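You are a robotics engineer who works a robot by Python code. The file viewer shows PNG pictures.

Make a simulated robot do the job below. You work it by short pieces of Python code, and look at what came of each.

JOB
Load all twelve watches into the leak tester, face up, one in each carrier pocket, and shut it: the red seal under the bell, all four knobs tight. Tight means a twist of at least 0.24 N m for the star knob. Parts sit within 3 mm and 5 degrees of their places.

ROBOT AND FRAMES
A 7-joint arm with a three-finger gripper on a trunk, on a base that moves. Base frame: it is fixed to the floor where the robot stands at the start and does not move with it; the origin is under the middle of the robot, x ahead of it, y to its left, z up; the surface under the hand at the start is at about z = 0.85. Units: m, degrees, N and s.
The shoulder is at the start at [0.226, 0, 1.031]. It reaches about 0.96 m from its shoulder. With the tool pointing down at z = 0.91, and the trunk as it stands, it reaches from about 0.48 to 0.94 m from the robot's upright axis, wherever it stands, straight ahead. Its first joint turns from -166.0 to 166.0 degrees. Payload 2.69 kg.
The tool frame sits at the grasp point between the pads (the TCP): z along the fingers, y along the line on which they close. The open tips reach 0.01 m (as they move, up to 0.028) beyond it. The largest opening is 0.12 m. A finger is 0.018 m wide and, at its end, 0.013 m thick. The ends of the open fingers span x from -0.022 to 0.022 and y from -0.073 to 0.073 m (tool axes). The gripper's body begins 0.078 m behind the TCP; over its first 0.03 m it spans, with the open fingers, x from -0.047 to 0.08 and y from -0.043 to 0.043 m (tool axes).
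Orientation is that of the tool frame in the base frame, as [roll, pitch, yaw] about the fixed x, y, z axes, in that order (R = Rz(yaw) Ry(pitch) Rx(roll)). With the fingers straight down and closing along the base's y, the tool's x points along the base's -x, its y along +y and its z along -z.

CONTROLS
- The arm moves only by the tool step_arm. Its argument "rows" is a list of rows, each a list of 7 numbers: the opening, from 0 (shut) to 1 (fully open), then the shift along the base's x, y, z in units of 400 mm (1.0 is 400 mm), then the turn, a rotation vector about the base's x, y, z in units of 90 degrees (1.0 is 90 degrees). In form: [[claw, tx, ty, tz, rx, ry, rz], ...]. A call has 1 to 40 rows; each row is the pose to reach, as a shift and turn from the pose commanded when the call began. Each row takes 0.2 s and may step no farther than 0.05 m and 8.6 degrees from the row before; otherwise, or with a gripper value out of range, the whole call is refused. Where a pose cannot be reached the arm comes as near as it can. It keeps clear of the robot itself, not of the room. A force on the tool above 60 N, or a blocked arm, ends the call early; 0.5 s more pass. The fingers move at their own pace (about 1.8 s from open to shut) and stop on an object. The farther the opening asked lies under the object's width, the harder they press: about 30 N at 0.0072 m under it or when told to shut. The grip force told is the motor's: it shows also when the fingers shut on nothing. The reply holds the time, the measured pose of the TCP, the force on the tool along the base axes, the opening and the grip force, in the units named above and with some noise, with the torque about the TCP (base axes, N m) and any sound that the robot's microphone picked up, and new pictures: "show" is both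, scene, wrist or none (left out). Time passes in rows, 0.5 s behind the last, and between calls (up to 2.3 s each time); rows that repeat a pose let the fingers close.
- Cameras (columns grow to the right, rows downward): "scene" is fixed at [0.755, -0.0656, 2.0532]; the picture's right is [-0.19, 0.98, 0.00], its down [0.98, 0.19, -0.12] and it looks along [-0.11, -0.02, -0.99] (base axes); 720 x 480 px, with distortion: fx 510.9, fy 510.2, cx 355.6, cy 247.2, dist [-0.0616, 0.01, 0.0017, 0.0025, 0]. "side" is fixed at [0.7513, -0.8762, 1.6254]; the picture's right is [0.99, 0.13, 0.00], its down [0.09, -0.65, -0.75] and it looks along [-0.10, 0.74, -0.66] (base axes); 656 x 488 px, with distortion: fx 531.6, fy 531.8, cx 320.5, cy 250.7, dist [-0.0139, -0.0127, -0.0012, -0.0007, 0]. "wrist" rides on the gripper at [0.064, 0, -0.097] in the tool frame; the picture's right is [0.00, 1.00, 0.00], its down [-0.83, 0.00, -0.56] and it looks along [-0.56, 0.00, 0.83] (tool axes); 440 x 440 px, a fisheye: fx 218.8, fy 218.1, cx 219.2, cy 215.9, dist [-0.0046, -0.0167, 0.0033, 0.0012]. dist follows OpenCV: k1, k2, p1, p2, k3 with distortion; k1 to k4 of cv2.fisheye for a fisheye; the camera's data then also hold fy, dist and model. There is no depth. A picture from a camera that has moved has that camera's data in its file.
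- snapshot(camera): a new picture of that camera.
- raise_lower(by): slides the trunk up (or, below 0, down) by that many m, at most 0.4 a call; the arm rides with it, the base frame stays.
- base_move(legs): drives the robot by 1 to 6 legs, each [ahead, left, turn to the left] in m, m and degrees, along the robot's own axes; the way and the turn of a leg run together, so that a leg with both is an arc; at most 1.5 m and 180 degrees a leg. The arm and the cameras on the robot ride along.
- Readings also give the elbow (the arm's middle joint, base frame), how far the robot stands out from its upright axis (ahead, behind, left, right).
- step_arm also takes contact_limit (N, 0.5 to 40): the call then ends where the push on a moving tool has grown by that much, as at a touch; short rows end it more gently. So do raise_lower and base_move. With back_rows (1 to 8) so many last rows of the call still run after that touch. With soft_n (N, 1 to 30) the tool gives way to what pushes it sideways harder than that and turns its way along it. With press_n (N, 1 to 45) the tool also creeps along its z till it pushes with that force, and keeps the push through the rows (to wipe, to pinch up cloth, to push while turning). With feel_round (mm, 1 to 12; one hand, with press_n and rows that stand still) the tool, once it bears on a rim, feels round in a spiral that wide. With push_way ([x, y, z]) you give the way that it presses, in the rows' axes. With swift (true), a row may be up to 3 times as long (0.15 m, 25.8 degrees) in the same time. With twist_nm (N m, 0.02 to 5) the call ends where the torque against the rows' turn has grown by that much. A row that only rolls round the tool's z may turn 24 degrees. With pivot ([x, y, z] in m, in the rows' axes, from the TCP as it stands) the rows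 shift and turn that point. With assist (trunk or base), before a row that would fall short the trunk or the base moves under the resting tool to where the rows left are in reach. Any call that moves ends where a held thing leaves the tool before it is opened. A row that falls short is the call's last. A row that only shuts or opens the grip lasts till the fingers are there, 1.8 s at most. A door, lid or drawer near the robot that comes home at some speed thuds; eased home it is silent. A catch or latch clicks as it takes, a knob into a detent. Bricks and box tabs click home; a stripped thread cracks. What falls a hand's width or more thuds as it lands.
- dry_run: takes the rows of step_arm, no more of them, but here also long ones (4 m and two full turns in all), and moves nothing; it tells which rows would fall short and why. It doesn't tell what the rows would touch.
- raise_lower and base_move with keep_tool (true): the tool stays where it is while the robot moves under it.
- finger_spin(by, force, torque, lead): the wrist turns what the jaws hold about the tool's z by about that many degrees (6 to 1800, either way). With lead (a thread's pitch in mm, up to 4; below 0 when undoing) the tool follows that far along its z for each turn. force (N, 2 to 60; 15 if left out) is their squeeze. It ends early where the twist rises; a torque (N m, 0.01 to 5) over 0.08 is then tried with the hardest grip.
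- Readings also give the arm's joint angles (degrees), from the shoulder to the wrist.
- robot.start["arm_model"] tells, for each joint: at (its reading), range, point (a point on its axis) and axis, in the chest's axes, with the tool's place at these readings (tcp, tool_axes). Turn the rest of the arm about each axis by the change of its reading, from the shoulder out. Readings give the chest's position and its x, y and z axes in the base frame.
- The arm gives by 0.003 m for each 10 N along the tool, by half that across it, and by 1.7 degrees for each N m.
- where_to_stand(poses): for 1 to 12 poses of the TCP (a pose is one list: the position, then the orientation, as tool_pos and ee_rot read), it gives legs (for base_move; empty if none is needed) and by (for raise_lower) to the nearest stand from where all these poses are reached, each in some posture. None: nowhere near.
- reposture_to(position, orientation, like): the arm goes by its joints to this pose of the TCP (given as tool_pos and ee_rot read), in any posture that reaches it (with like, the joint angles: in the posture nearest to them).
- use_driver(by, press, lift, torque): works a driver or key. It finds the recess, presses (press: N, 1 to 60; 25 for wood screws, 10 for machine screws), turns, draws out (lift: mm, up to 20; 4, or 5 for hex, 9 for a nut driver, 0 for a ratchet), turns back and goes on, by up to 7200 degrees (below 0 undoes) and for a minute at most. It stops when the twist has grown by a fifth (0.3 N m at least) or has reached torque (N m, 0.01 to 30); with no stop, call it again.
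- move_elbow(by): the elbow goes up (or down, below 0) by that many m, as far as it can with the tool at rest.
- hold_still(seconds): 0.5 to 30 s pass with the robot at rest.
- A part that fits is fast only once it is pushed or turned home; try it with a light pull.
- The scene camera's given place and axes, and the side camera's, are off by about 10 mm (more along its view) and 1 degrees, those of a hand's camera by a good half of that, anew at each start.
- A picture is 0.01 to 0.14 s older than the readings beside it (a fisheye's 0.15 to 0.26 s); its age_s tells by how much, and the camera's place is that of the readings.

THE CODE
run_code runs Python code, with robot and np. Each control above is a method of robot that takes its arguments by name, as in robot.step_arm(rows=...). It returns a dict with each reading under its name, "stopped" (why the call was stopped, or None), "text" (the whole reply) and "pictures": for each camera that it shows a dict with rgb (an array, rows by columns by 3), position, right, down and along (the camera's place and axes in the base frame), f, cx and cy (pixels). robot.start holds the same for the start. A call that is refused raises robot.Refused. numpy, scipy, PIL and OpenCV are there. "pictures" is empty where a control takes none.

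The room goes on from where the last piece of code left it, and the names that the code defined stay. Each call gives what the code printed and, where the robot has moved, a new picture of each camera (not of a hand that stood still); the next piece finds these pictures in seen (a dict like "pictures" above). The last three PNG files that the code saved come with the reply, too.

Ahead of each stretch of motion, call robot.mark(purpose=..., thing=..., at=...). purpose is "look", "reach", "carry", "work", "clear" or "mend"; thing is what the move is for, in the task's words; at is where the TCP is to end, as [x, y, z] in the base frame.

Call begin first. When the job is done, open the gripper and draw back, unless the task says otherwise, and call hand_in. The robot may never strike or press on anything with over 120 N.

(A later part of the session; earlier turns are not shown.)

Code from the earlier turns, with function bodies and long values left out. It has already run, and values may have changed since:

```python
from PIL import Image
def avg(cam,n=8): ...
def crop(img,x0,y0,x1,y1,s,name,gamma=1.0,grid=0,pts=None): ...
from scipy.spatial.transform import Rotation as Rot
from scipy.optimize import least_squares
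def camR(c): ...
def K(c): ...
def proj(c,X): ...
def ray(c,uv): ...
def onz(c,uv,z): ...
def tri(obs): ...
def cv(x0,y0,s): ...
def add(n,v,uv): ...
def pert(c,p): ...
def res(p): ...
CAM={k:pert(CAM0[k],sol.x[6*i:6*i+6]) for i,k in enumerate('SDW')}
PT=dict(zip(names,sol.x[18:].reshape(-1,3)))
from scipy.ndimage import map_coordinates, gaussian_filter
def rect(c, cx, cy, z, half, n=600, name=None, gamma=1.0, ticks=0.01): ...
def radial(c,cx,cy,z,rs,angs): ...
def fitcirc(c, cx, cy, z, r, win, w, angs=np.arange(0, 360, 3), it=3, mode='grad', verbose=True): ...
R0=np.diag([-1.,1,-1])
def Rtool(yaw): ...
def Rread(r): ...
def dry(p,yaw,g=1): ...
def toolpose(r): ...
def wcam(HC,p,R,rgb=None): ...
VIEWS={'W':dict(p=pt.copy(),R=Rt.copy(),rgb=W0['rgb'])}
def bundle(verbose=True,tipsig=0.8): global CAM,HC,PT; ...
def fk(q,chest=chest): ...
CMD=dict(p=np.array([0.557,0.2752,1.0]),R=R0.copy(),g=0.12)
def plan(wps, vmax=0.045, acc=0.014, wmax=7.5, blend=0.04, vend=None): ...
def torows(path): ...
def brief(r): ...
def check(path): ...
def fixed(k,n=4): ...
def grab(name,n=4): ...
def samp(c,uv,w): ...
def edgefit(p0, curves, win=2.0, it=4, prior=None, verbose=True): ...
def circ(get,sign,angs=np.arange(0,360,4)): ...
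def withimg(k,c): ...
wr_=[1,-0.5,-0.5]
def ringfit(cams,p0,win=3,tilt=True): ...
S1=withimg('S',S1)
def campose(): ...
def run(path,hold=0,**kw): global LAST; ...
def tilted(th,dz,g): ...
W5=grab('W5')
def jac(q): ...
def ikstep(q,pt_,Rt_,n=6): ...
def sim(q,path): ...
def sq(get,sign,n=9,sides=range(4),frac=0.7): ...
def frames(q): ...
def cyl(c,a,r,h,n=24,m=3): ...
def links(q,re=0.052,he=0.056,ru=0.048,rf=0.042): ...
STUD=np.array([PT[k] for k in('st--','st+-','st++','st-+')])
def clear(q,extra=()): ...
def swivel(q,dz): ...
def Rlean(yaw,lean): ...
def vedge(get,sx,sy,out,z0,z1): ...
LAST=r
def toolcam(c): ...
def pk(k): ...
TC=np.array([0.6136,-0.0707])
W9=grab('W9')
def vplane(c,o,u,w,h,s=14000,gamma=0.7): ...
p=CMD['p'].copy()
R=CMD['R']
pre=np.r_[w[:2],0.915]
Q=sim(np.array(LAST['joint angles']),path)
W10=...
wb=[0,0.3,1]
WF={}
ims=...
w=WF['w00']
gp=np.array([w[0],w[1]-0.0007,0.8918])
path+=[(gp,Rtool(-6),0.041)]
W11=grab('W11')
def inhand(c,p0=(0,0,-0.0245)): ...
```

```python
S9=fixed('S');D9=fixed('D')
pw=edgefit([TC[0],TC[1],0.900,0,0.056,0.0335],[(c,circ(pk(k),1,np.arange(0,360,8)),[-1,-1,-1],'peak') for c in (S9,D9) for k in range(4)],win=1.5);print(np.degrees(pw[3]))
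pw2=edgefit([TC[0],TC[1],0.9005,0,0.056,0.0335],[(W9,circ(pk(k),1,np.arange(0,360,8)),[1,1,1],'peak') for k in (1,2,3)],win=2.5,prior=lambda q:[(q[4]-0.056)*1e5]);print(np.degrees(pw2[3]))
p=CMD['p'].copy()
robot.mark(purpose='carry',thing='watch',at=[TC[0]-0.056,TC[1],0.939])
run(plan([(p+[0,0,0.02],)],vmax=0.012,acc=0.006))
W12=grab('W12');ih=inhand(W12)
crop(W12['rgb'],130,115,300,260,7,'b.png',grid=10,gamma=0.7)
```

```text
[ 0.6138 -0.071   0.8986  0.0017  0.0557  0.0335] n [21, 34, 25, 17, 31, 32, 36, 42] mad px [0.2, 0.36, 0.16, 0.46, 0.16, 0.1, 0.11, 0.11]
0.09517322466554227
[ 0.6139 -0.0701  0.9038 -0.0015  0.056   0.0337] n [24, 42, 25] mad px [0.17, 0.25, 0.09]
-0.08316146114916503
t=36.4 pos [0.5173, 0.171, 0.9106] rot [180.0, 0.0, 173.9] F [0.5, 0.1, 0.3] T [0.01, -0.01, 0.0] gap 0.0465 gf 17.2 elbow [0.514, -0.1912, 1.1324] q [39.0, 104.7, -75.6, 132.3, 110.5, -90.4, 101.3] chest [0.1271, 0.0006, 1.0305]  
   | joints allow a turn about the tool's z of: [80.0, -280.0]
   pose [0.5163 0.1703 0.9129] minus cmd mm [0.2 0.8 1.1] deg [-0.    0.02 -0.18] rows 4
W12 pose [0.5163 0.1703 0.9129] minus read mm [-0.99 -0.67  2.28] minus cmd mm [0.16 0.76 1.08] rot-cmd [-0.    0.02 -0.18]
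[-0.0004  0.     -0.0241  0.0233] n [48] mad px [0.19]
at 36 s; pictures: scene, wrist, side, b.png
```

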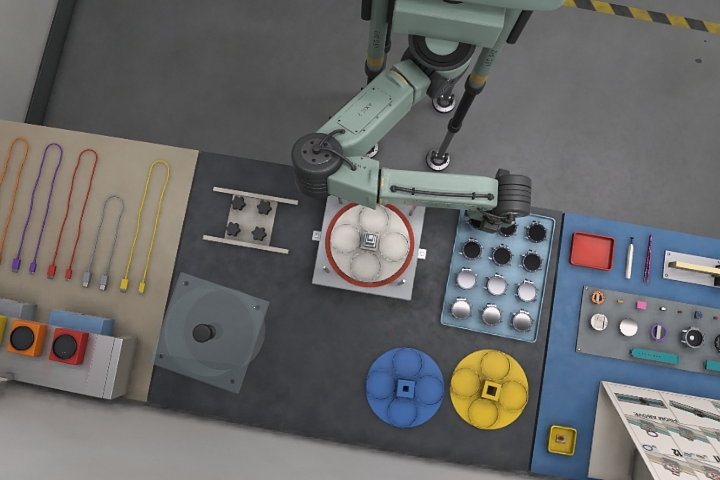

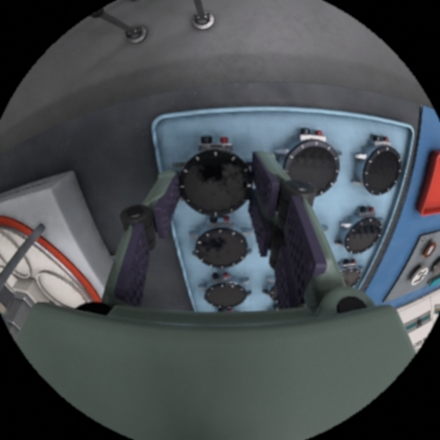

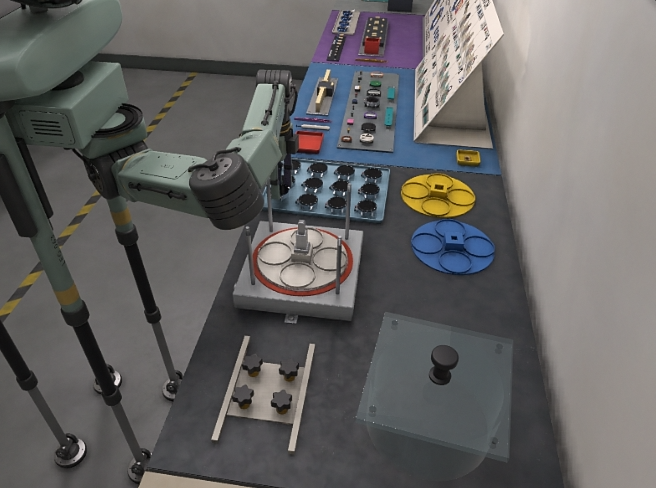

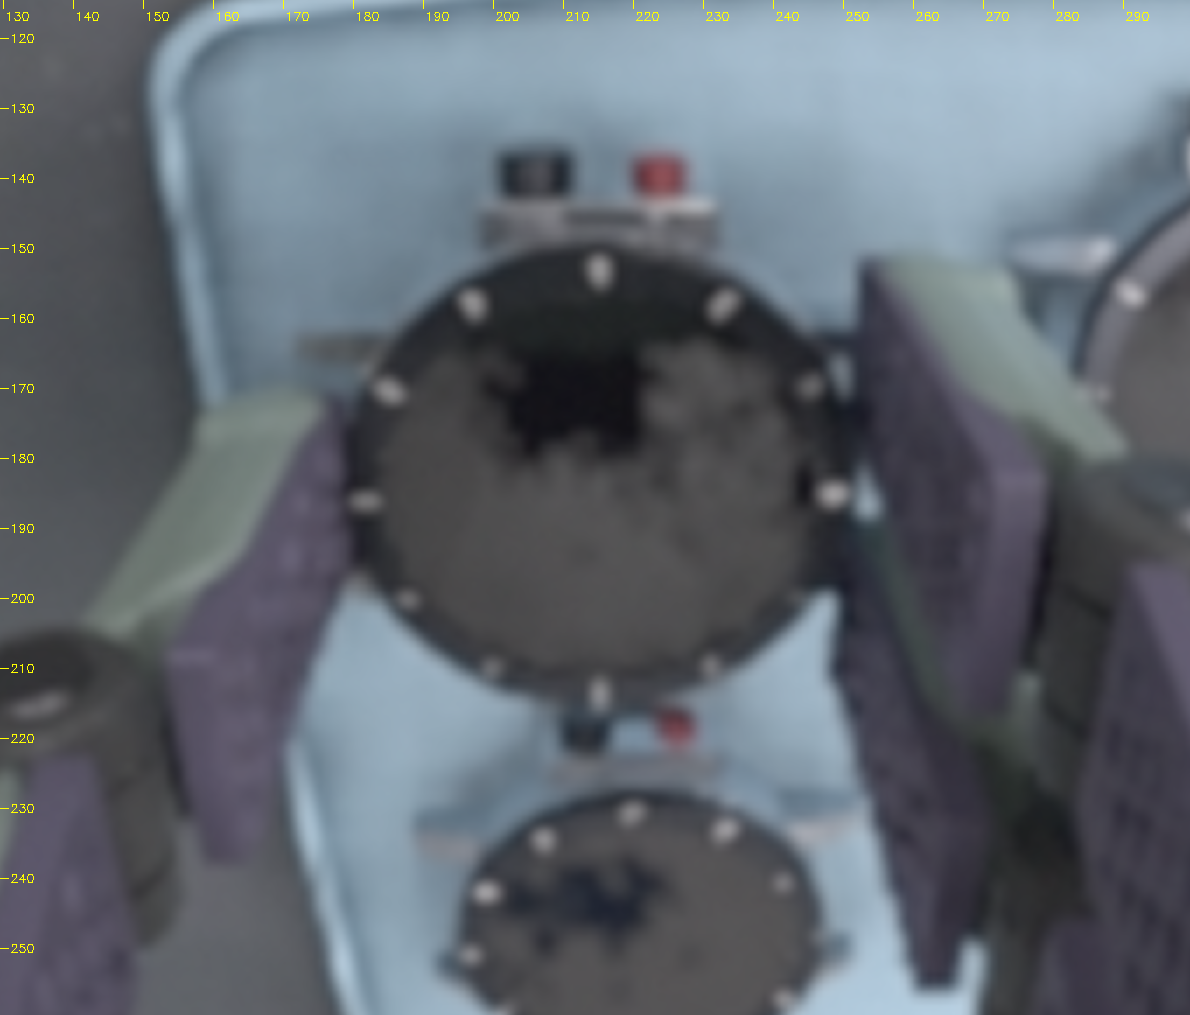

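```python
def box(x0,x1,y0,y1,z0,z1,d=0.004):
    g=[np.linspace(a,b,max(2,int(np.ceil((b-a)/d))+1)) for a,b in((x0,x1),(y0,y1),(z0,z1))]
    P=np.stack(np.meshgrid(*g,indexing='ij'),-1);m=np.ones(P.shape[:3],bool);m[1:-1,1:-1,1:-1]=False;return P[m]
def handpts(g,load=None):
    h=g/2;P=[box(-0.009,0.009,-h-0.014,-h,-0.005,0.0285),box(-0.022,0.022,h,h+0.014,-0.005,0.0285),box(-0.01,0.01,-max(h+0.022,0.04),-h,-0.08,-0.005),box(-0.023,0.023,h,max(h+0.022,0.04),-0.08,-0.005),
       box(-0.027,0.027,-0.043,0.043,-0.14,-0.078),box(-0.047,-0.027,-0.026,0.026,-0.135,-0.096),box(0.05,0.086,-0.018,0.018,-0.13,-0.094)]
    if load is not None: P.append(load)
    return np.vstack(P)
WATCH=cyl(np.array([0,0,0.033]),np.array([0,0,1.]),0.031,0.009,32,3)
def handclear(path,load=None,sub=4):
    pp=[(CMD['p'],CMD['R'],CMD['g'])]+list(path);best=[9,9]
    for a,b in zip(pp[:-1],pp[1:]):
        H=handpts(max(b[2],0.047 if load is not None else 0),load);rv=Rot.from_matrix(b[1]@a[1].T).as_rotvec()
        for t in np.arange(1,sub+1)/sub:
            P=H@(Rot.from_rotvec(t*rv).as_matrix()@a[1]).T+a[0]+t*(b[0]-a[0])
            for s in STUD: best[0]=min(best[0],np.hypot(np.maximum(np.hypot(*(P[:,:2]-s[:2]).T)-0.004,0),np.maximum(P[:,2]-s[2],0)).min())
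            for h,z in((0.0137,0.927),(0.0098,0.961),(0.0058,0.988)):
                d=np.maximum(np.abs(P[:,:2]-TC)-h,0);best[1]=min(best[1],np.sqrt((d**2).sum(1)+np.maximum(P[:,2]-z,0)**2).min())
    return np.round(best,4)
def pocket(k): return TC+0.056*np.array([np.cos(k*np.pi/2),np.sin(k*np.pi/2)])
p=CMD['p'].copy();t=pocket(2)+[0.0003,-0.0003];hov=np.r_[t,0.948]
path=plan([(np.r_[p[0]+0.005,p[1]-0.02,1.03],None,None,0.05),((0.53,0.085,1.088),-4,None,0.03),(np.r_[t,1.088],0,None,0.035),(hov,0)],acc=0.011)
Q=sim(np.array(LAST['joint angles']),path);print(min(clear(k) for k in Q),handclear(path,WATCH),np.round(Q[-1]))
if check(path) and handclear(path,WATCH).min()>0.008:
    robot.mark(purpose='carry',thing='watch',at=[t[0],t[1],0.939])
    run(path,hold=1)
    W13=grab('W13');ih=inhand(W13)
    crop(W13['rgb'],110,90,330,290,5,'b.png',grid=10,gamma=0.9)
```

```text
0.054731084848727074 [0.0193 0.011 ] [  77.   96.  -66.  129.  110. -104.   56.]
15 every row is in reach
t=39.9 pos [0.5587, -0.0716, 0.9461] rot [179.9, -0.1, 179.9] F [0.2, 0.0, -0.1] T [0.04, -0.01, -0.02] gap 0.0465 gf 17.6 elbow [0.3241, -0.3378, 1.1197] q [79.5, 102.1, -69.0, 129.2, 112.9, -98.0, 53.6] chest [0.1251, -0.0005, 1.0299]  
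   | joints allow a turn about the tool's z of: [60.0, -230.0]
   pose [ 0.5585 -0.0706  0.9474] minus cmd mm [ 0.6  0.4 -0.6] deg [ 0.02  0.04 -0.1 ] rows 16
W13 pose [ 0.5585 -0.0706  0.9474] minus read mm [-0.17  1.02  1.25] minus cmd mm [ 0.63  0.42 -0.65] rot-cmd [ 0.02  0.04 -0.1 ]
[-0.0005  0.     -0.024   0.0233] n [48] mad px [0.21]
at 40 s; pictures: scene, wrist, side, b.png
```

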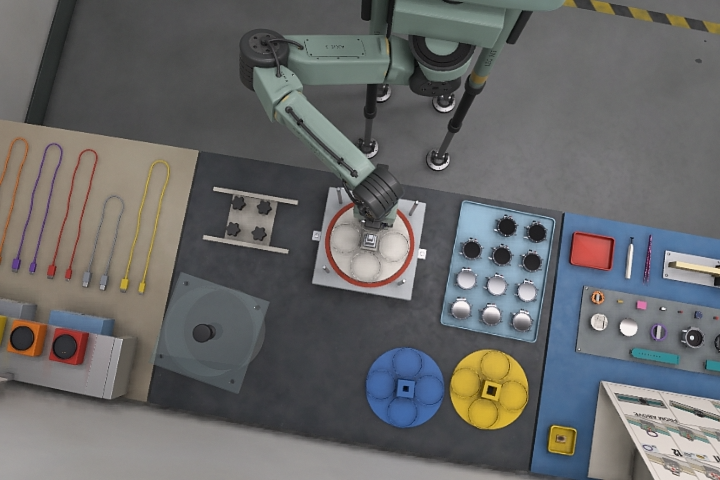

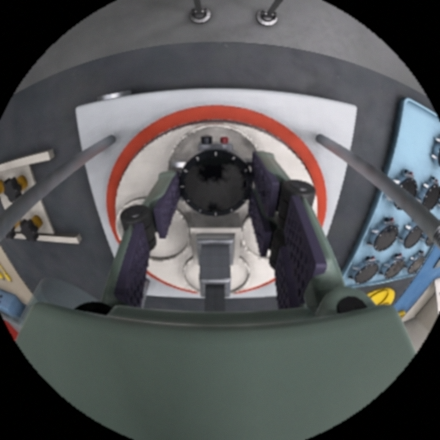

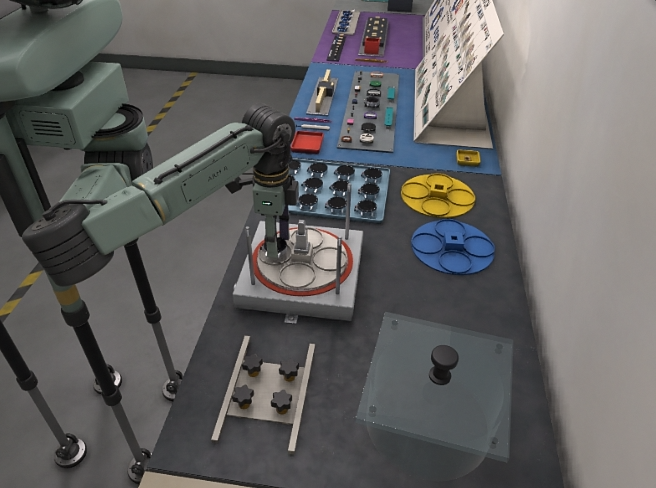

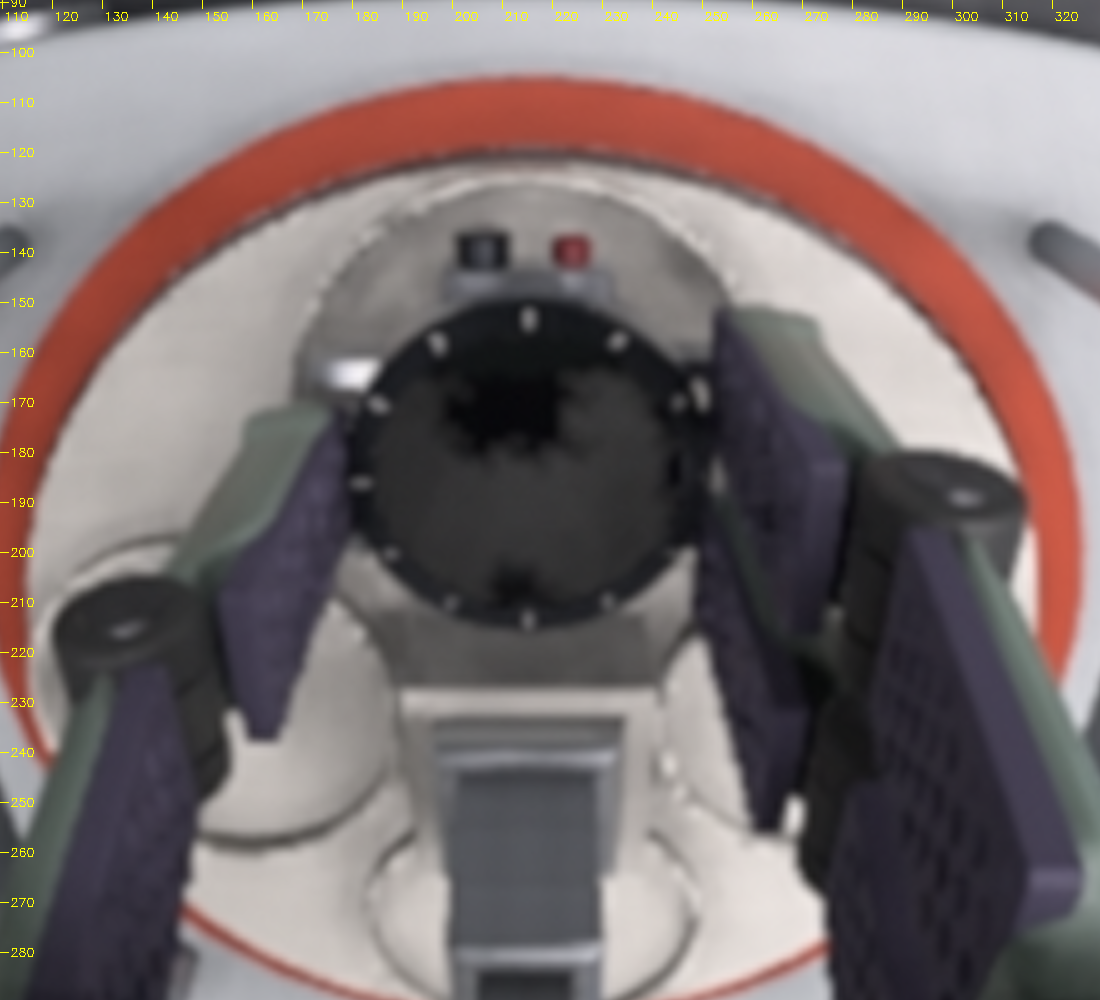

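```python
def sealoff(c,verbose=True):
    # where the seal appears in this wrist view, minus where it is: the error of the view's pose
    s=edgefit([0.6135,-0.0704,0.8915,0.1029],[(c,circ(lambda p:p,-1,np.arange(0,360,3)),wr_,'grad')],win=3,prior=lambda q:[(q[3]-0.1029)*1e5],verbose=verbose)
    return s[:3]-[0.6135,-0.0704,0.8915]
print('seal off',sealoff(W13),sealoff(W9),sealoff(W5))
t=pocket(2)
pr=edgefit([t[0],t[1],0.9015,0.0335],[(W13,circ(lambda p:p,1,np.arange(105,256,4)),[1,1,1],'peak')],win=2.5,prior=lambda q:[(q[3]-0.0335)*1e5,(q[2]-0.9015)*1e5])
V=VIEWS['W13'];wc=V['p']+V['R']@R0.T@ih[:3];print('watch',wc,'pocket',t)
a=np.radians(np.arange(0,360,10));crop(W13['rgb'],150,110,280,230,8,'b.png',pts=proj(W13,np.c_[t[0]+0.0335*np.cos(a),t[1]+0.0335*np.sin(a),0*a+0.9015]))
```

```text
[ 0.6138 -0.0706  0.8919  0.1029] n [87] mad px [0.2]
[ 0.6144 -0.0703  0.8922  0.1029] n [96] mad px [0.1]
[ 0.6142 -0.0698  0.8985  0.1029] n [98] mad px [0.11]
seal off [ 0.0003 -0.0002  0.0004] [0.0009 0.0001 0.0007] [0.0007 0.0006 0.007 ]
[ 0.5573 -0.0706  0.9015  0.0335] n [17] mad px [0.19]
watch [ 0.5581 -0.0705  0.9233] pocket [ 0.5576 -0.0707]
at 40 s; pictures: b.png
```

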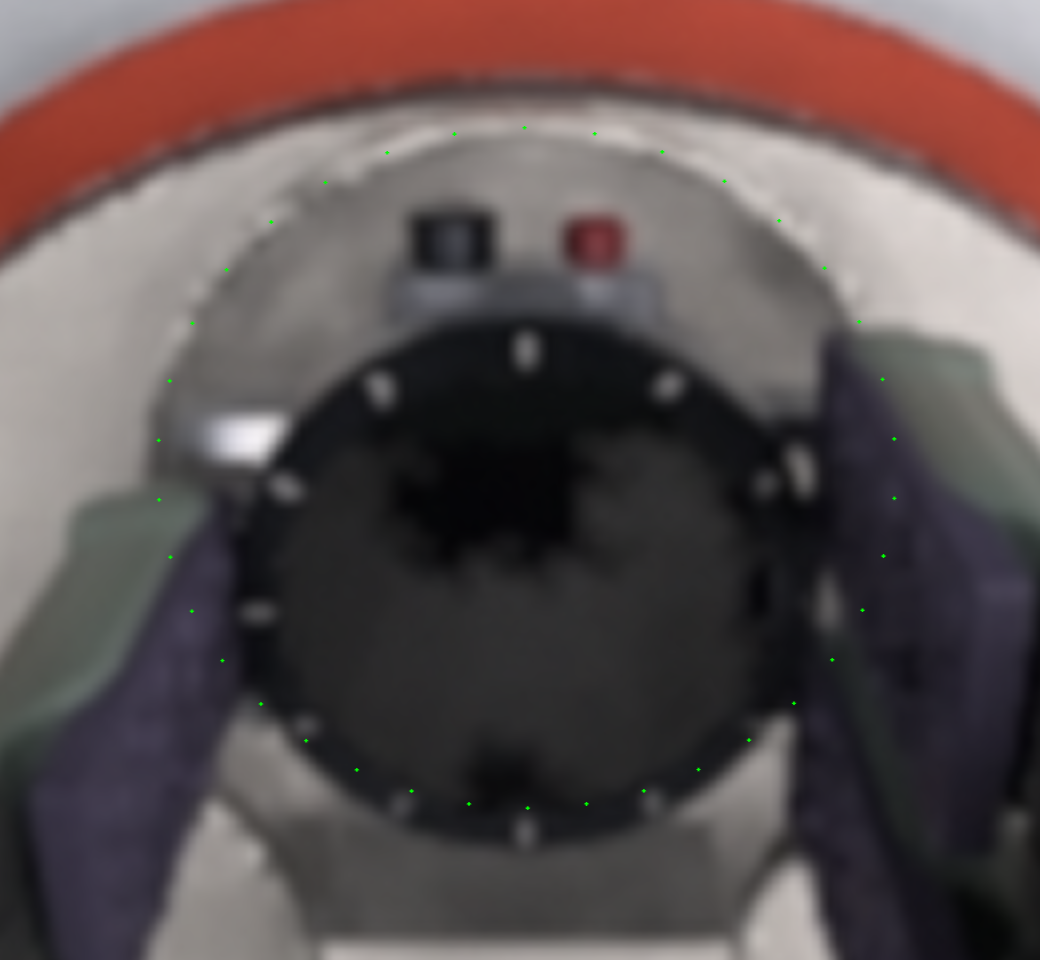

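```python
p=CMD['p']+[-0.0003,-0.0001,0];R=CMD['R'];g=CMD['g']
r=run([(np.r_[p[:2],z],R,g) for z in (0.945,0.942,0.9395,0.9375,0.9355,0.9335)],contact_limit=4)
W14=grab('W14');ih=inhand(W14);print(sealoff(W14))
crop(W14['rgb'],150,110,280,230,8,'b.png')
```

```text
t=41.6 pos [0.5568, -0.0726, 0.9351] rot [179.9, -0.1, 179.9] F [0.2, -0.9, 1.3] T [0.0, -0.01, -0.02] gap 0.0465 gf 17.8 elbow [0.3163, -0.3402, 1.1121] q [79.9, 101.2, -70.1, 130.1, 111.7, -97.4, 53.9] chest [0.1251, -0.0005, 1.0299] STOP stopped in row 6: the force on the tool changed by as much as was asked; the commanded pose now lies on the row's line, as far along as the tool got
   | joints allow a turn about the tool's z of: [70.0, -230.0]
   | stopped in row 6: the force on the tool changed by as much as was asked; the commanded pose now lies on the row's line, as far along as the tool got
   pose [ 0.5568 -0.0721  0.938 ] minus cmd mm [-0.8 -1.  -0. ] deg [ 0.01  0.09 -0.2 ] rows 6
W14 pose [ 0.5568 -0.0721  0.938 ] minus read mm [-0.05  0.5   2.9 ] minus cmd mm [-0.85 -1.   -0.  ] rot-cmd [ 0.01  0.09 -0.2 ]
[-0.0005  0.     -0.0239  0.0233] n [47] mad px [0.22]
[ 0.6134 -0.0716  0.8932  0.1029] n [86] mad px [0.29]
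[-0.0001 -0.0012  0.0017]
at 42 s; pictures: scene, wrist, side, b.png
```

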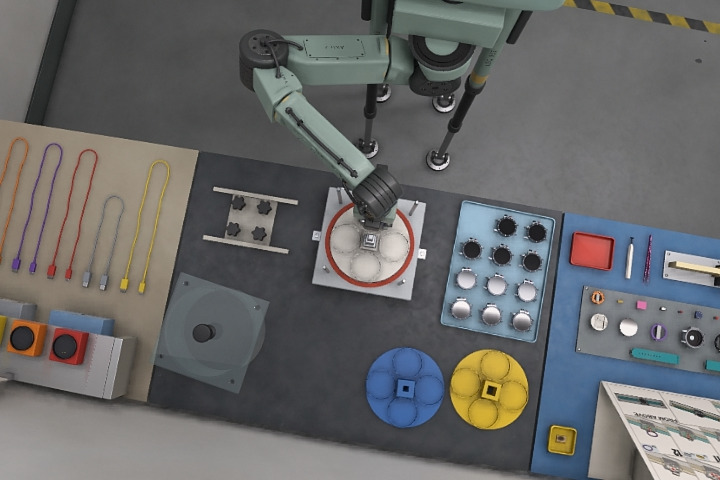

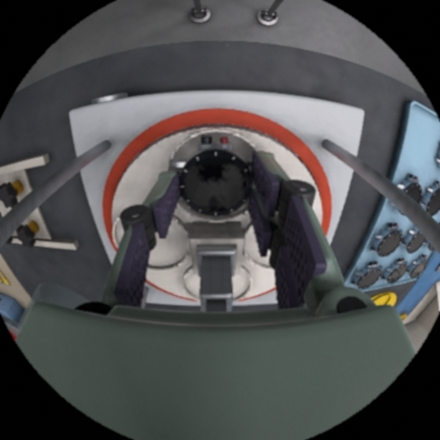

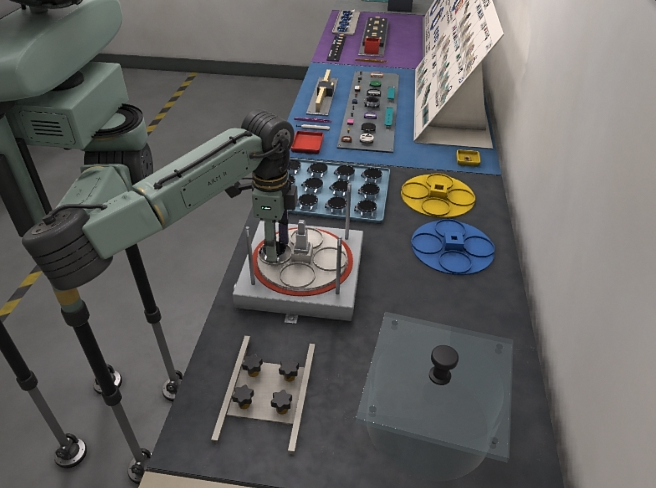

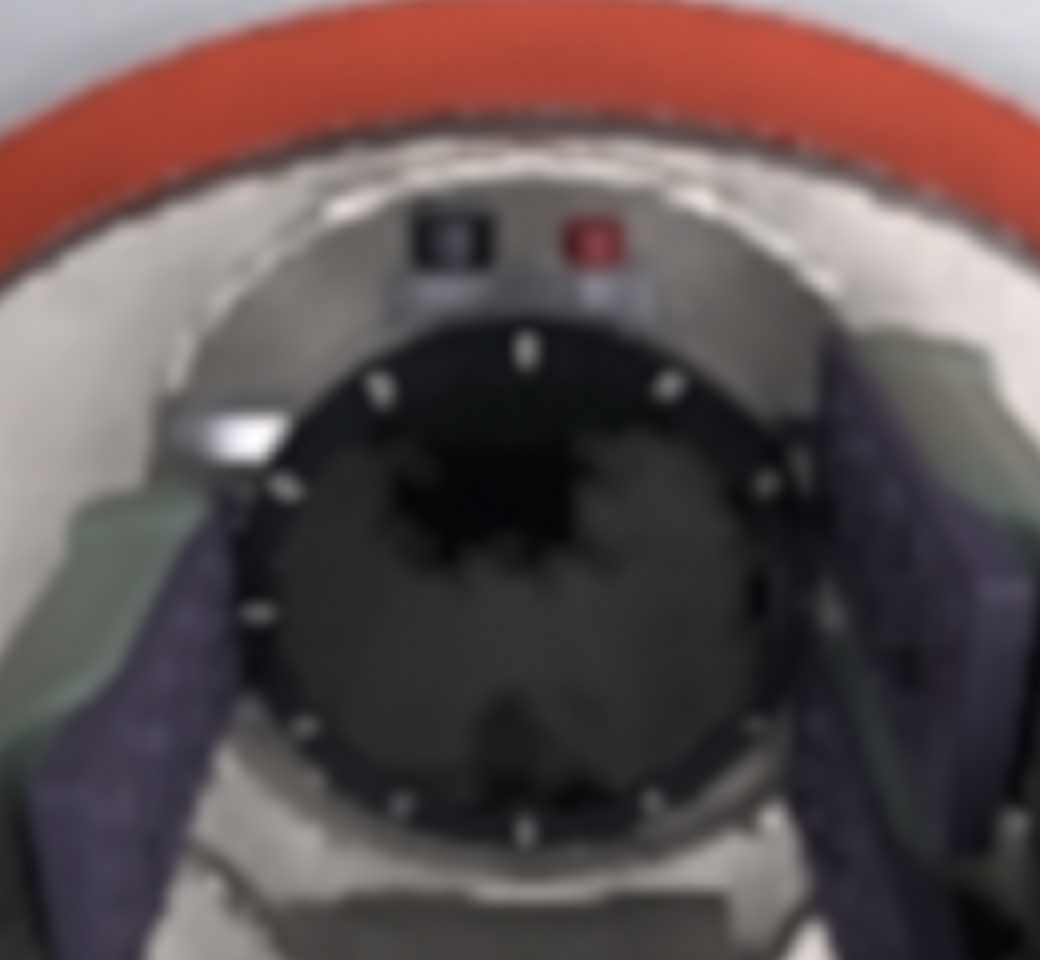

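```python
CMD['p'][2]=0.9367
def wyaw(c,w):
    a=np.arange(0,360,1.5);p=radial(c,w[0],w[1],0.8693,np.linspace(0.0200,0.0222,4),a).mean((1,2))
    z=(p*np.exp(12j*np.radians(a))).mean();return np.degrees(np.angle(z))/12,abs(z)
def redyaw(c,w):
    a=np.arange(150,190,0.5);p=radial(c,w[0],w[1],0.860,np.linspace(0.026,0.031,8),a);s=np.maximum(p[...,0]-p[...,1]-5,0).sum(1)
    return (s*a).sum()/max(s.sum(),1e-9)
WY={}
for n in sorted(WF):
    y,m=wyaw(CAM['W'],WF[n]);ry=redyaw(CAM['W'],WF[n]);WY[n]=y
    s=edgefit([*WF[n][:2],0.868,0.0233],[(S1,circ(lambda p:p,1,np.arange(0,360,6)),[-1,0,1],'grad')],win=1.5,prior=lambda q:[(q[2]-0.868)*1e5],verbose=False)
    v=edgefit([*WF[n][:2],0.868,0.0233],[(CAM['W'],circ(lambda p:p,1,np.arange(0,360,6)),wb,'grad')],win=2,prior=lambda q:[(q[2]-0.8682)*1e5],verbose=False)
    print(n,'yaw %.1f (%.1f) red %.1f'%(y,m,ry-167.5),'wrist',v[:2],'scene',s[:2],'bundle',PT[n][:2],'two',WF[n][:2]);WF[n+'v']=v
```

```text
w00 yaw -5.7 (9.1) red -4.8 wrist [0.5161 0.1704] scene [0.5164 0.1698] bundle [0.5157 0.1708] two [0.5162 0.1703]
w01 yaw -3.2 (8.2) red -2.6 wrist [0.5179 0.2423] scene [0.5179 0.242 ] bundle [0.518  0.2424] two [0.518  0.2421]
w02 yaw 2.8 (4.1) red 4.3 wrist [0.5202 0.3139] scene [0.5203 0.313 ] bundle [0.5199 0.3135] two [0.5203 0.3144]
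w10 yaw -2.6 (7.1) red -1.8 wrist [0.5867 0.1684] scene [0.5872 0.1677] bundle [0.5862 0.1687] two [0.5868 0.1681]
w11 yaw -9.3 (8.2) red -7.4 wrist [0.5885 0.2401] scene [0.5887 0.2394] bundle [0.5879 0.2402] two [0.5889 0.2399]
w12 yaw -1.3 (8.1) red -1.5 wrist [0.5906 0.3118] scene [0.5905 0.311 ] bundle [0.5904 0.3116] two [0.5905 0.3116]
w20 yaw 6.0 (7.9) red 7.7 wrist [0.6573 0.1662] scene [0.6573 0.1651] bundle [0.6571 0.1664] two [0.6572 0.1659]
w21 yaw -9.0 (7.1) red -7.9 wrist [0.6594 0.2381] scene [0.659 0.237] bundle [0.6588 0.2383] two [0.6602 0.2379]
w22 yaw -4.7 (8.2) red -3.9 wrist [0.6612 0.3098] scene [0.6609 0.3094] bundle [0.6612 0.31  ] two [0.6621 0.31  ]
w30 yaw 4.7 (5.6) red 5.7 wrist [0.7282 0.164 ] scene [0.7298 0.1652] bundle [0.7285 0.1645] two [0.7293 0.1634]
w31 yaw 5.5 (5.5) red 6.2 wrist [0.7303 0.2356] scene [0.7316 0.2371] bundle [0.7306 0.236 ] two [0.7315 0.2354]
w32 yaw -9.6 (4.9) red -8.3 wrist [0.7323 0.3075] scene [0.7329 0.3071] bundle [0.7319 0.3082] two [0.7335 0.3077]
at 42 s; pictures: none, as the robot has not moved
```

```python
def curyaw(): return np.degrees(np.arctan2(-CMD['R'][1,0],-CMD['R'][0,0]))
def safe(path,load=None,hmin=0.008,amin=0.02):
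    Q=sim(np.array(LAST['joint angles']),path);a=min(clear(k) for k in Q);h=handclear(path,load)
    print('arm %.3f hand'%a,h,'q',np.round(Q[-1]),end=' ')
    return check(path) and a>amin and h.min()>hmin
def release(thing,g):
    robot.mark(purpose='clear',thing=thing,at=list(CMD['p']));run([(CMD['p'].copy(),CMD['R'],g)])
PICKZ=0.8922
def pick(n,zhi=1.072):
    global WG,ih
    w=WF[n+'v'];y=WY[n];p=CMD['p'].copy();y0=curyaw();gp=np.array([w[0],w[1]-0.0005,PICKZ])
    d=gp[:2]-p[:2];e=p[:2]+d*(0.085-p[1])/d[1]
    path=plan([(np.r_[p[:2],zhi],y0,0.054,0.03),(np.r_[e,zhi],y0+(y-y0)*0.55,None,0.04),(np.r_[gp[:2],0.99],y0+(y-y0)*0.9,None,0.035),(gp+[0,0,0.035],y,None,0.02),(gp,y)],acc=0.012,vend=0.008)
    if not safe(path): return False
    robot.mark(purpose='reach',thing='watch',at=list(gp))
    run(path+[path[-1],(gp,Rtool(y),0.041)],hold=1)
    WG=grab('Wg'+n);VIEWS.pop('Wg'+n);ih=inhand(WG);return True
release('watch',0.054)
pick('w10')
for yy in (90,-90):
    t=pocket(1);p=CMD['p'].copy()
    pa=plan([(np.r_[p[:2],1.0],yy*0.3),((0.6,0.09,1.085),yy*0.7),(np.r_[t,1.085],yy),(np.r_[t,0.937],yy)]);safe(pa,WATCH)
    t=pocket(3)
    pa=plan([(np.r_[p[:2],1.0],yy*0.3),((0.6,0.09,1.085),yy*0.7),(np.r_[t,1.085],yy),(np.r_[t,0.937],yy)]);safe(pa,WATCH)
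```

```text
t=42.2 pos [0.5567, -0.0726, 0.9351] rot [179.9, -0.1, 179.9] F [-1.0, 0.0, 1.0] T [-0.03, -0.03, -0.01] gap 0.0542 gf 0.0 elbow [0.3163, -0.3402, 1.1121] q [79.9, 101.2, -70.1, 130.2, 111.7, -97.4, 53.8] chest [0.1251, -0.0005, 1.0299]  
   | mean force: [-0.14, -0.14, 0.52]
   | joints allow a turn about the tool's z of: [70.0, -230.0]
   pose [ 0.5567 -0.0721  0.938 ] minus cmd mm [-0.9 -1.   1.3] deg [ 0.01  0.1  -0.19] rows 1
arm 0.097 hand [0.017  0.0241] q [ 39. 118. -89. 122. 114. -76.  83.] 16 every row is in reach
t=46.6 pos [0.5869, 0.1665, 0.8926] rot [179.9, 0.1, 177.4] F [0.4, -0.7, 1.3] T [-0.02, -0.06, 0.01] gap 0.0465 gf 17.7 elbow [0.5162, -0.1894, 1.1292] q [38.6, 104.9, -82.6, 122.5, 106.4, -88.1, 87.1] chest [0.1254, -0.0001, 1.0316]  
   | mean force: [0.24, 0.01, -0.04]
   | joints allow a turn about the tool's z of: [90.0, -260.0]
   pose [0.5872 0.1673 0.893 ] minus cmd mm [ 0.5 -0.6  0.8] deg [ 0.14 -0.14 -0.07] rows 19
Wgw10 pose [0.5872 0.1673 0.893 ] minus read mm [0.31 0.77 0.35] minus cmd mm [ 0.52 -0.64  0.75] rot-cmd [ 0.14 -0.14 -0.07]
[-0.0016 -0.0001 -0.0256  0.0233] n [52] mad px [0.15]
arm 0.047 hand [0.0329 0.0113] q [  62.   94.  -69.  122.  104. -106.  -28.] 19 every row is in reach
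arm 0.047 hand [0.0329 0.0113] q [  76.   94.  -70.  118.  103. -106.  -46.] 20 every row is in reach
arm 0.049 hand [0.0318 0.0113] q [ 68. 115. -80. 122. 116. -85. 144.] 18 every row is in reach
arm 0.049 hand [0.0318 0.0113] q [ 80. 107. -78. 118. 111. -92. 130.] 19 every row is in reach
at 47 s; pictures: scene, wrist, side
```

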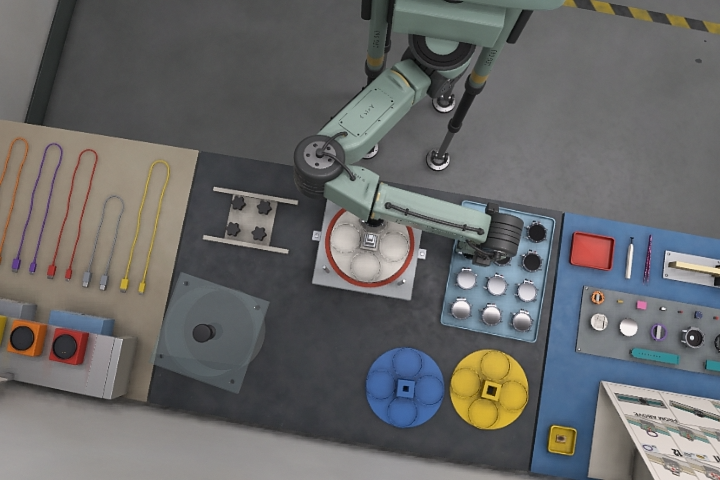

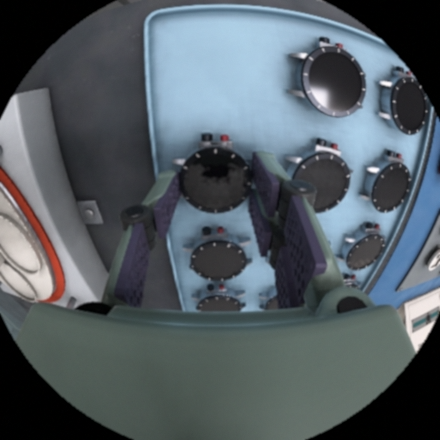

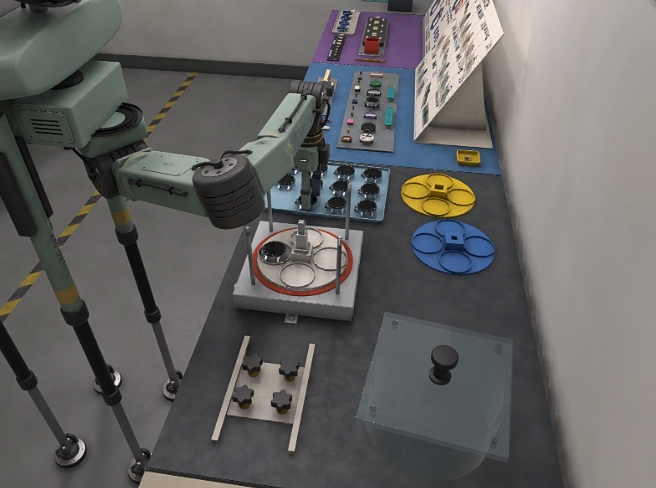

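```python
a=crop(WG['rgb'],155,125,280,230,5,None,gamma=0.7);b=crop(W12['rgb'],155,125,280,230,5,None,gamma=0.7)
Image.fromarray(np.hstack([a,b])).save('a.png')
def marks(c,p0):
    # hour marks give a sharper in-hand pose (centre, height, tilt)
    T=toolcam(c);g=np.asarray(c['rgb'],np.float32).mean(2);a=np.radians(np.arange(12)*30.);q=np.r_[p0[:2],p0[2]+0.0008,0,0,0]
    def X(q): return q[:3]+0.0212*np.c_[np.cos(a+q[3]),np.sin(a+q[3]),q[4]*np.cos(a)+q[5]*np.sin(a)]
    for it in range(3):
        U=[];ok=[]
        for u in proj(T,X(q)):
            yy,xx=np.mgrid[-2.5:2.6:0.25,-2.5:2.6:0.25];v=map_coordinates(g,[u[1]+yy,u[0]+xx],order=3)*np.exp(-(xx**2+yy**2)/18);i=np.unravel_index(v.argmax(),v.shape)
            w_=np.maximum(v-0.6*v.max(),0)*(np.hypot(xx-xx[i],yy-yy[i])<1.8);U.append(u+[(w_*xx).sum()/w_.sum(),(w_*yy).sum()/w_.sum()])
        s=least_squares(lambda q:np.r_[(proj(T,X(q))-U).ravel(),q[4:]*10],q,loss='cauchy',f_scale=0.25,x_scale=[.001]*3+[.02]*3);q=s.x
    print('marks: centre mm',np.round(q[:3]*1000,1),'yaw,tilt deg',np.round(np.degrees(q[3:]),1),'mad',round(np.median(np.abs(s.fun)),2));return q
m1=marks(W12,[-0.0004,0,-0.0241]);m=marks(WG,ih)
```

```text
marks: centre mm [ -0.3   0.1 -23.3] yaw,tilt deg [ 0.2  0.6 -0.6] mad 0.11
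marks: centre mm [ -1.6  -0.  -24.1] yaw,tilt deg [-0.1  0.8  0.4] mad 0.09
at 47 s; pictures: a.png
```

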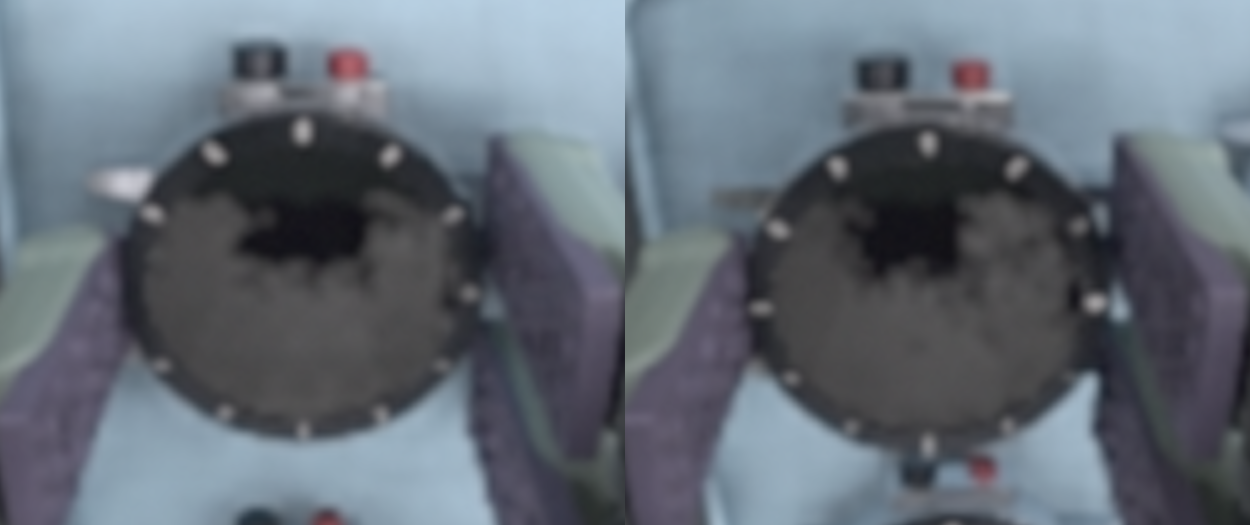

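```python
LEV=[0.0,0.0335,0.067]
def setz(level): return 0.9367+LEV[level]+(-0.0233-m[2])
def carry(k,level,yaw,above=0.0,zhi=1.083,corr=(0,0)):
    global WP,m2
    p=CMD['p'].copy();y0=curyaw();t=pocket(k)-(Rtool(yaw)@R0.T@m[:3])[:2]+corr;e3=np.r_[t,setz(level)+above]
    d=t-p[:2];e=p[:2]+d*(0.095-p[1])/d[1];f=lambda u:y0+(yaw-y0)*u
    path=plan([(p+[0,0,0.03],y0,None,0.02),(np.r_[p[:2]+0.1*d,1.02],f(0.3),None,0.05),(np.r_[e,zhi],f(0.55),None,0.03),(np.r_[t,zhi],yaw,None,0.03),(e3,yaw)],acc=0.011,vend=0.007)
    if not safe(path,WATCH): return False
    robot.mark(purpose='carry',thing='watch',at=[t[0],t[1],setz(level)])
    run(path,hold=1)
    WP=grab('Wp');V=VIEWS.pop('Wp');m2=marks(WP,m[:3]-[0,0,0.0008]);so=sealoff(WP,False)
    wc=V['p']+V['R']@R0.T@m2[:3];print('seal off mm',np.round(so*1000,1),'watch-pocket mm',np.round((wc[:2]-so[:2]-pocket(k))*1000,1),'top z %.4f'%(wc[2]-so[2]))
    a=np.radians(np.arange(0,360,10));c=pocket(k)+so[:2]
    crop(WP['rgb'],130,100,300,250,6,'b.png',pts=proj(WP,np.c_[c[0]+0.0335*np.cos(a),c[1]+0.0335*np.sin(a),0*a+0.9015+LEV[level]+so[2]]))
    return wc[:2]-so[:2]-pocket(k)
err=carry(1,0,-90,above=0.008)
```

```text
arm 0.049 hand [0.032  0.0097] q [ 69. 116. -80. 121. 118. -85. 143.] 20 every row is in reach
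t=51.0 pos [0.6149, -0.0183, 0.9452] rot [-179.9, -0.1, 89.9] F [-0.1, -0.7, -1.1] T [0.02, 0.01, 0.02] gap 0.0465 gf 17.4 elbow [0.3904, -0.2978, 1.1531] q [67.2, 108.5, -75.6, 120.9, 113.3, -92.2, 146.5] chest [0.1252, 0.0013, 1.0302]  
   | joints allow a turn about the tool's z of: [30.0, -320.0]
   pose [ 0.6138 -0.0189  0.9481] minus cmd mm [ 0.1 -2.5  2.5] deg [ 0.02  0.09 -0.09] rows 21
Wp pose [ 0.6138 -0.0189  0.9481] minus read mm [-1.15 -0.57  2.88] minus cmd mm [ 0.11 -2.52  2.53] rot-cmd [ 0.02  0.09 -0.09]
marks: centre mm [ -1.7  -0.1 -24.2] yaw,tilt deg [-0.2  0.   0.1] mad 0.06
seal off mm [-0.9 -3.   1.8] watch-pocket mm [0.9 0.5] top z 0.9220
at 51 s; pictures: scene, wrist, side, b.png
```

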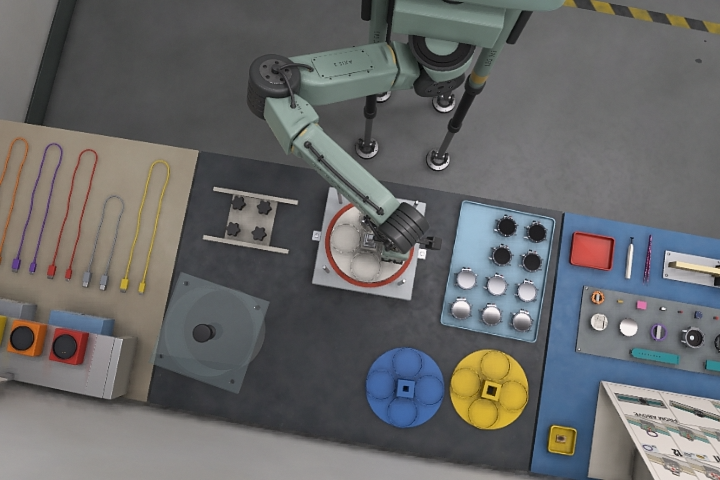

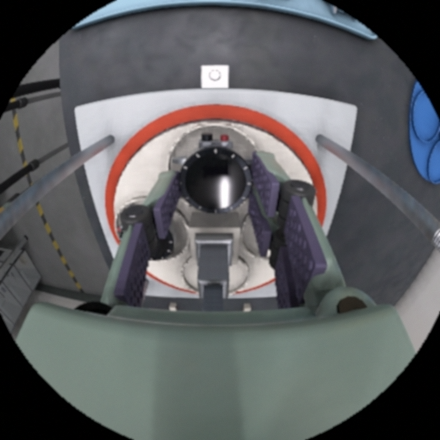

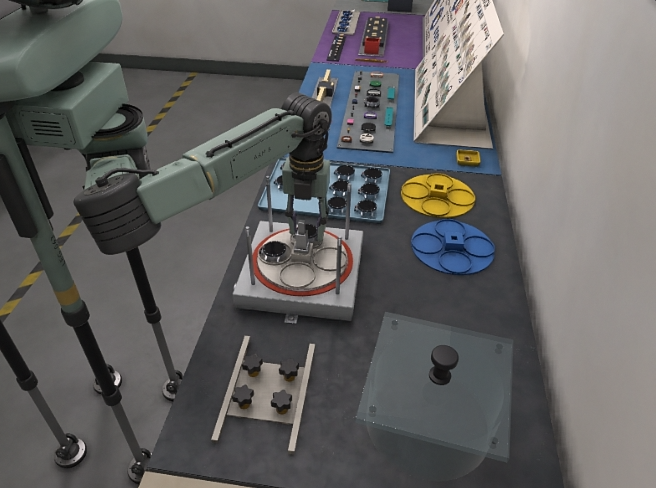

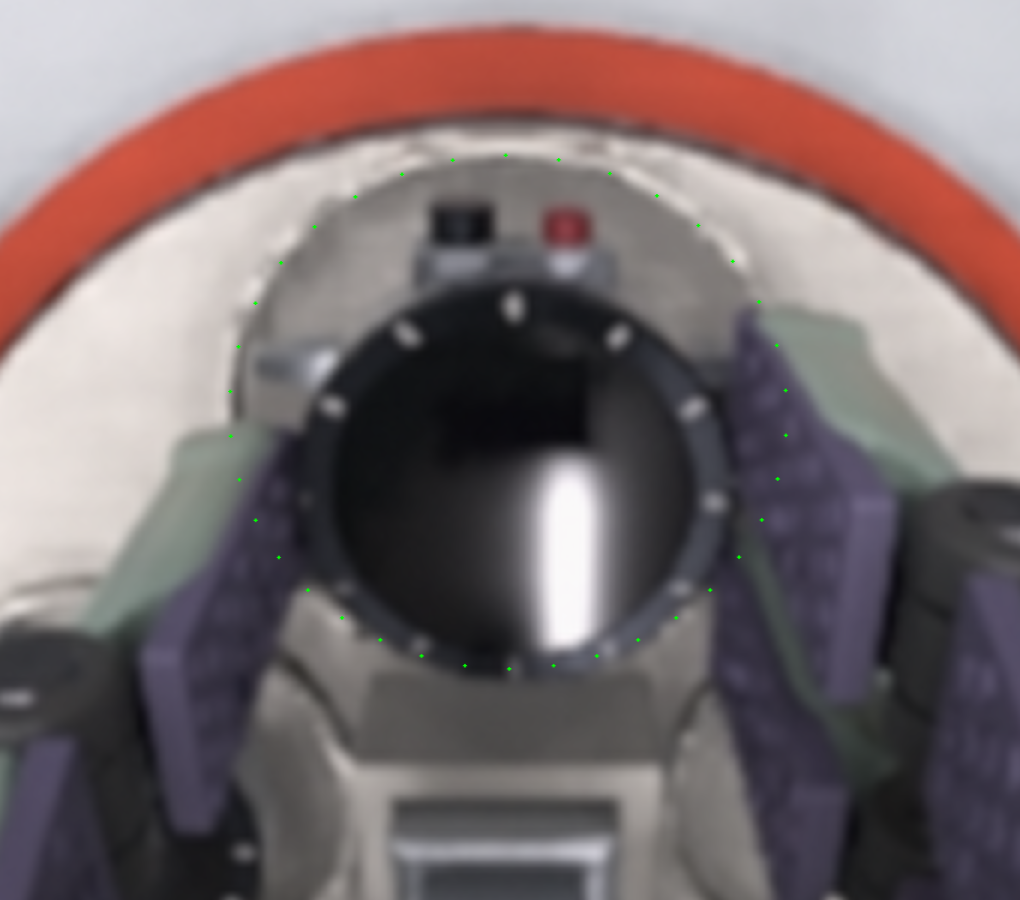

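```python
def setdown(dxy,dz):
    p=CMD['p']+np.r_[dxy,dz];run(plan([(p,)],vmax=0.005,acc=0.003),hold=0)
    return LAST['force'][2]
fz=setdown(-err,-0.0090)
WP=grab('Wp');V=VIEWS.pop('Wp');m2=marks(WP,m[:3]-[0,0,0.0008]);so=sealoff(WP,False)
wc=V['p']+V['R']@R0.T@m2[:3]-so;print('watch-pocket mm',np.round((wc[:2]-pocket(1))*1000,1),'top z %.4f'%wc[2])
PICKZ=0.8916
if fz<8 and wc[2]<0.9147:
    release('watch',0.054)
    pick('w20');m=marks(WG,ih)
```

```text
t=51.9 pos [0.6133, -0.0181, 0.9366] rot [180.0, 0.0, 89.9] F [1.1, -0.2, 5.6] T [-0.04, -0.08, 0.01] gap 0.0465 gf 16.5 elbow [0.3876, -0.302, 1.1486] q [67.4, 108.0, -76.4, 121.8, 112.4, -91.5, 146.9] chest [0.1249, 0.0012, 1.0304]  
   | joints allow a turn about the tool's z of: [30.0, -320.0]
   pose [ 0.6114 -0.0187  0.9393] minus cmd mm [-1.3 -1.8  2.7] deg [ 0.01 -0.02 -0.1 ] rows 4
Wp pose [ 0.6114 -0.0187  0.9393] minus read mm [-1.89 -0.58  2.69] minus cmd mm [-1.29 -1.8   2.74] rot-cmd [ 0.01 -0.02 -0.1 ]
marks: centre mm [ -1.7  -0.1 -24.3] yaw,tilt deg [-0.2  0.   0.1] mad 0.06
watch-pocket mm [-1.   0.7] top z 0.9153
at 52 s; pictures: scene, wrist, side
```

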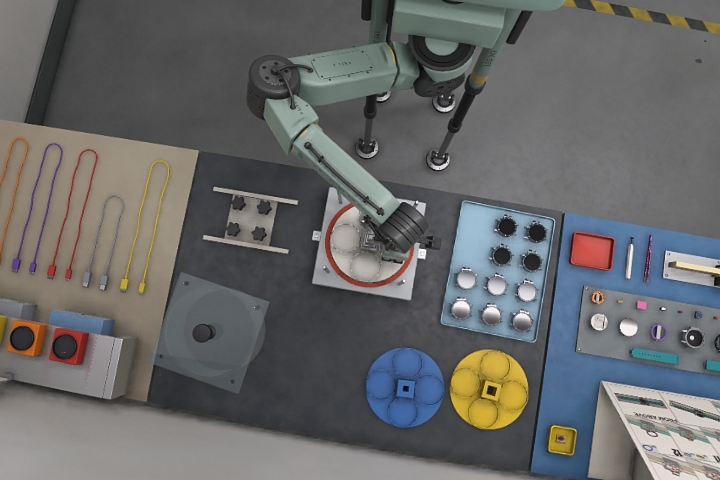

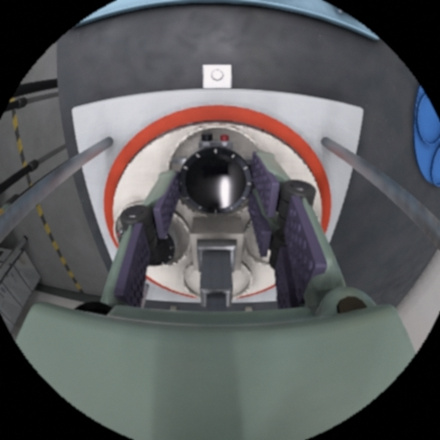

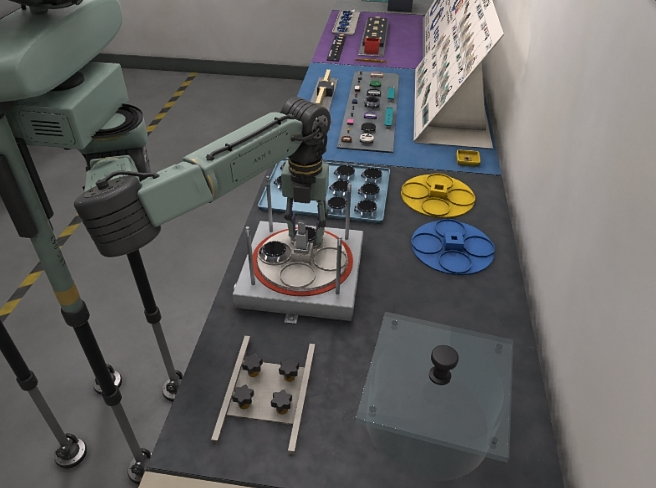

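```python
a=crop(WP['rgb'],150,100,280,260,4.6,None);b=crop(W14['rgb'],150,100,280,260,4.6,None)
Image.fromarray(np.hstack([a,b])).save('a.png')
m14=marks(W14,[-0.0004,0,-0.0241]);print(m14)
for c in (WP,W14):
    s=edgefit([0.056,0,-0.046,0.1029],[(toolcam(c),circ(lambda p:p,-1,np.arange(0,360,3)),wr_,'grad')],win=4,prior=lambda q:[(q[3]-0.1029)*1e5])
print(robot.snapshot(camera='wrist')['pictures']['wrist']['age_s'])
Dx=fixed('D');crop(Dx['rgb'],255,205,350,290,10,'b.png')
```

```text
marks: centre mm [ -0.4   0.2 -23. ] yaw,tilt deg [ 0.1  0.1 -0.7] mad 0.09
[-0.0004  0.0002 -0.023   0.0024  0.002  -0.0129]
[ 0.0547  0.0008 -0.0481  0.1029] n [86] mad px [0.2]
[ 0.0568  0.0007 -0.0446  0.1029] n [86] mad px [0.28]
0.249
at 52 s; pictures: a.png, b.png
```

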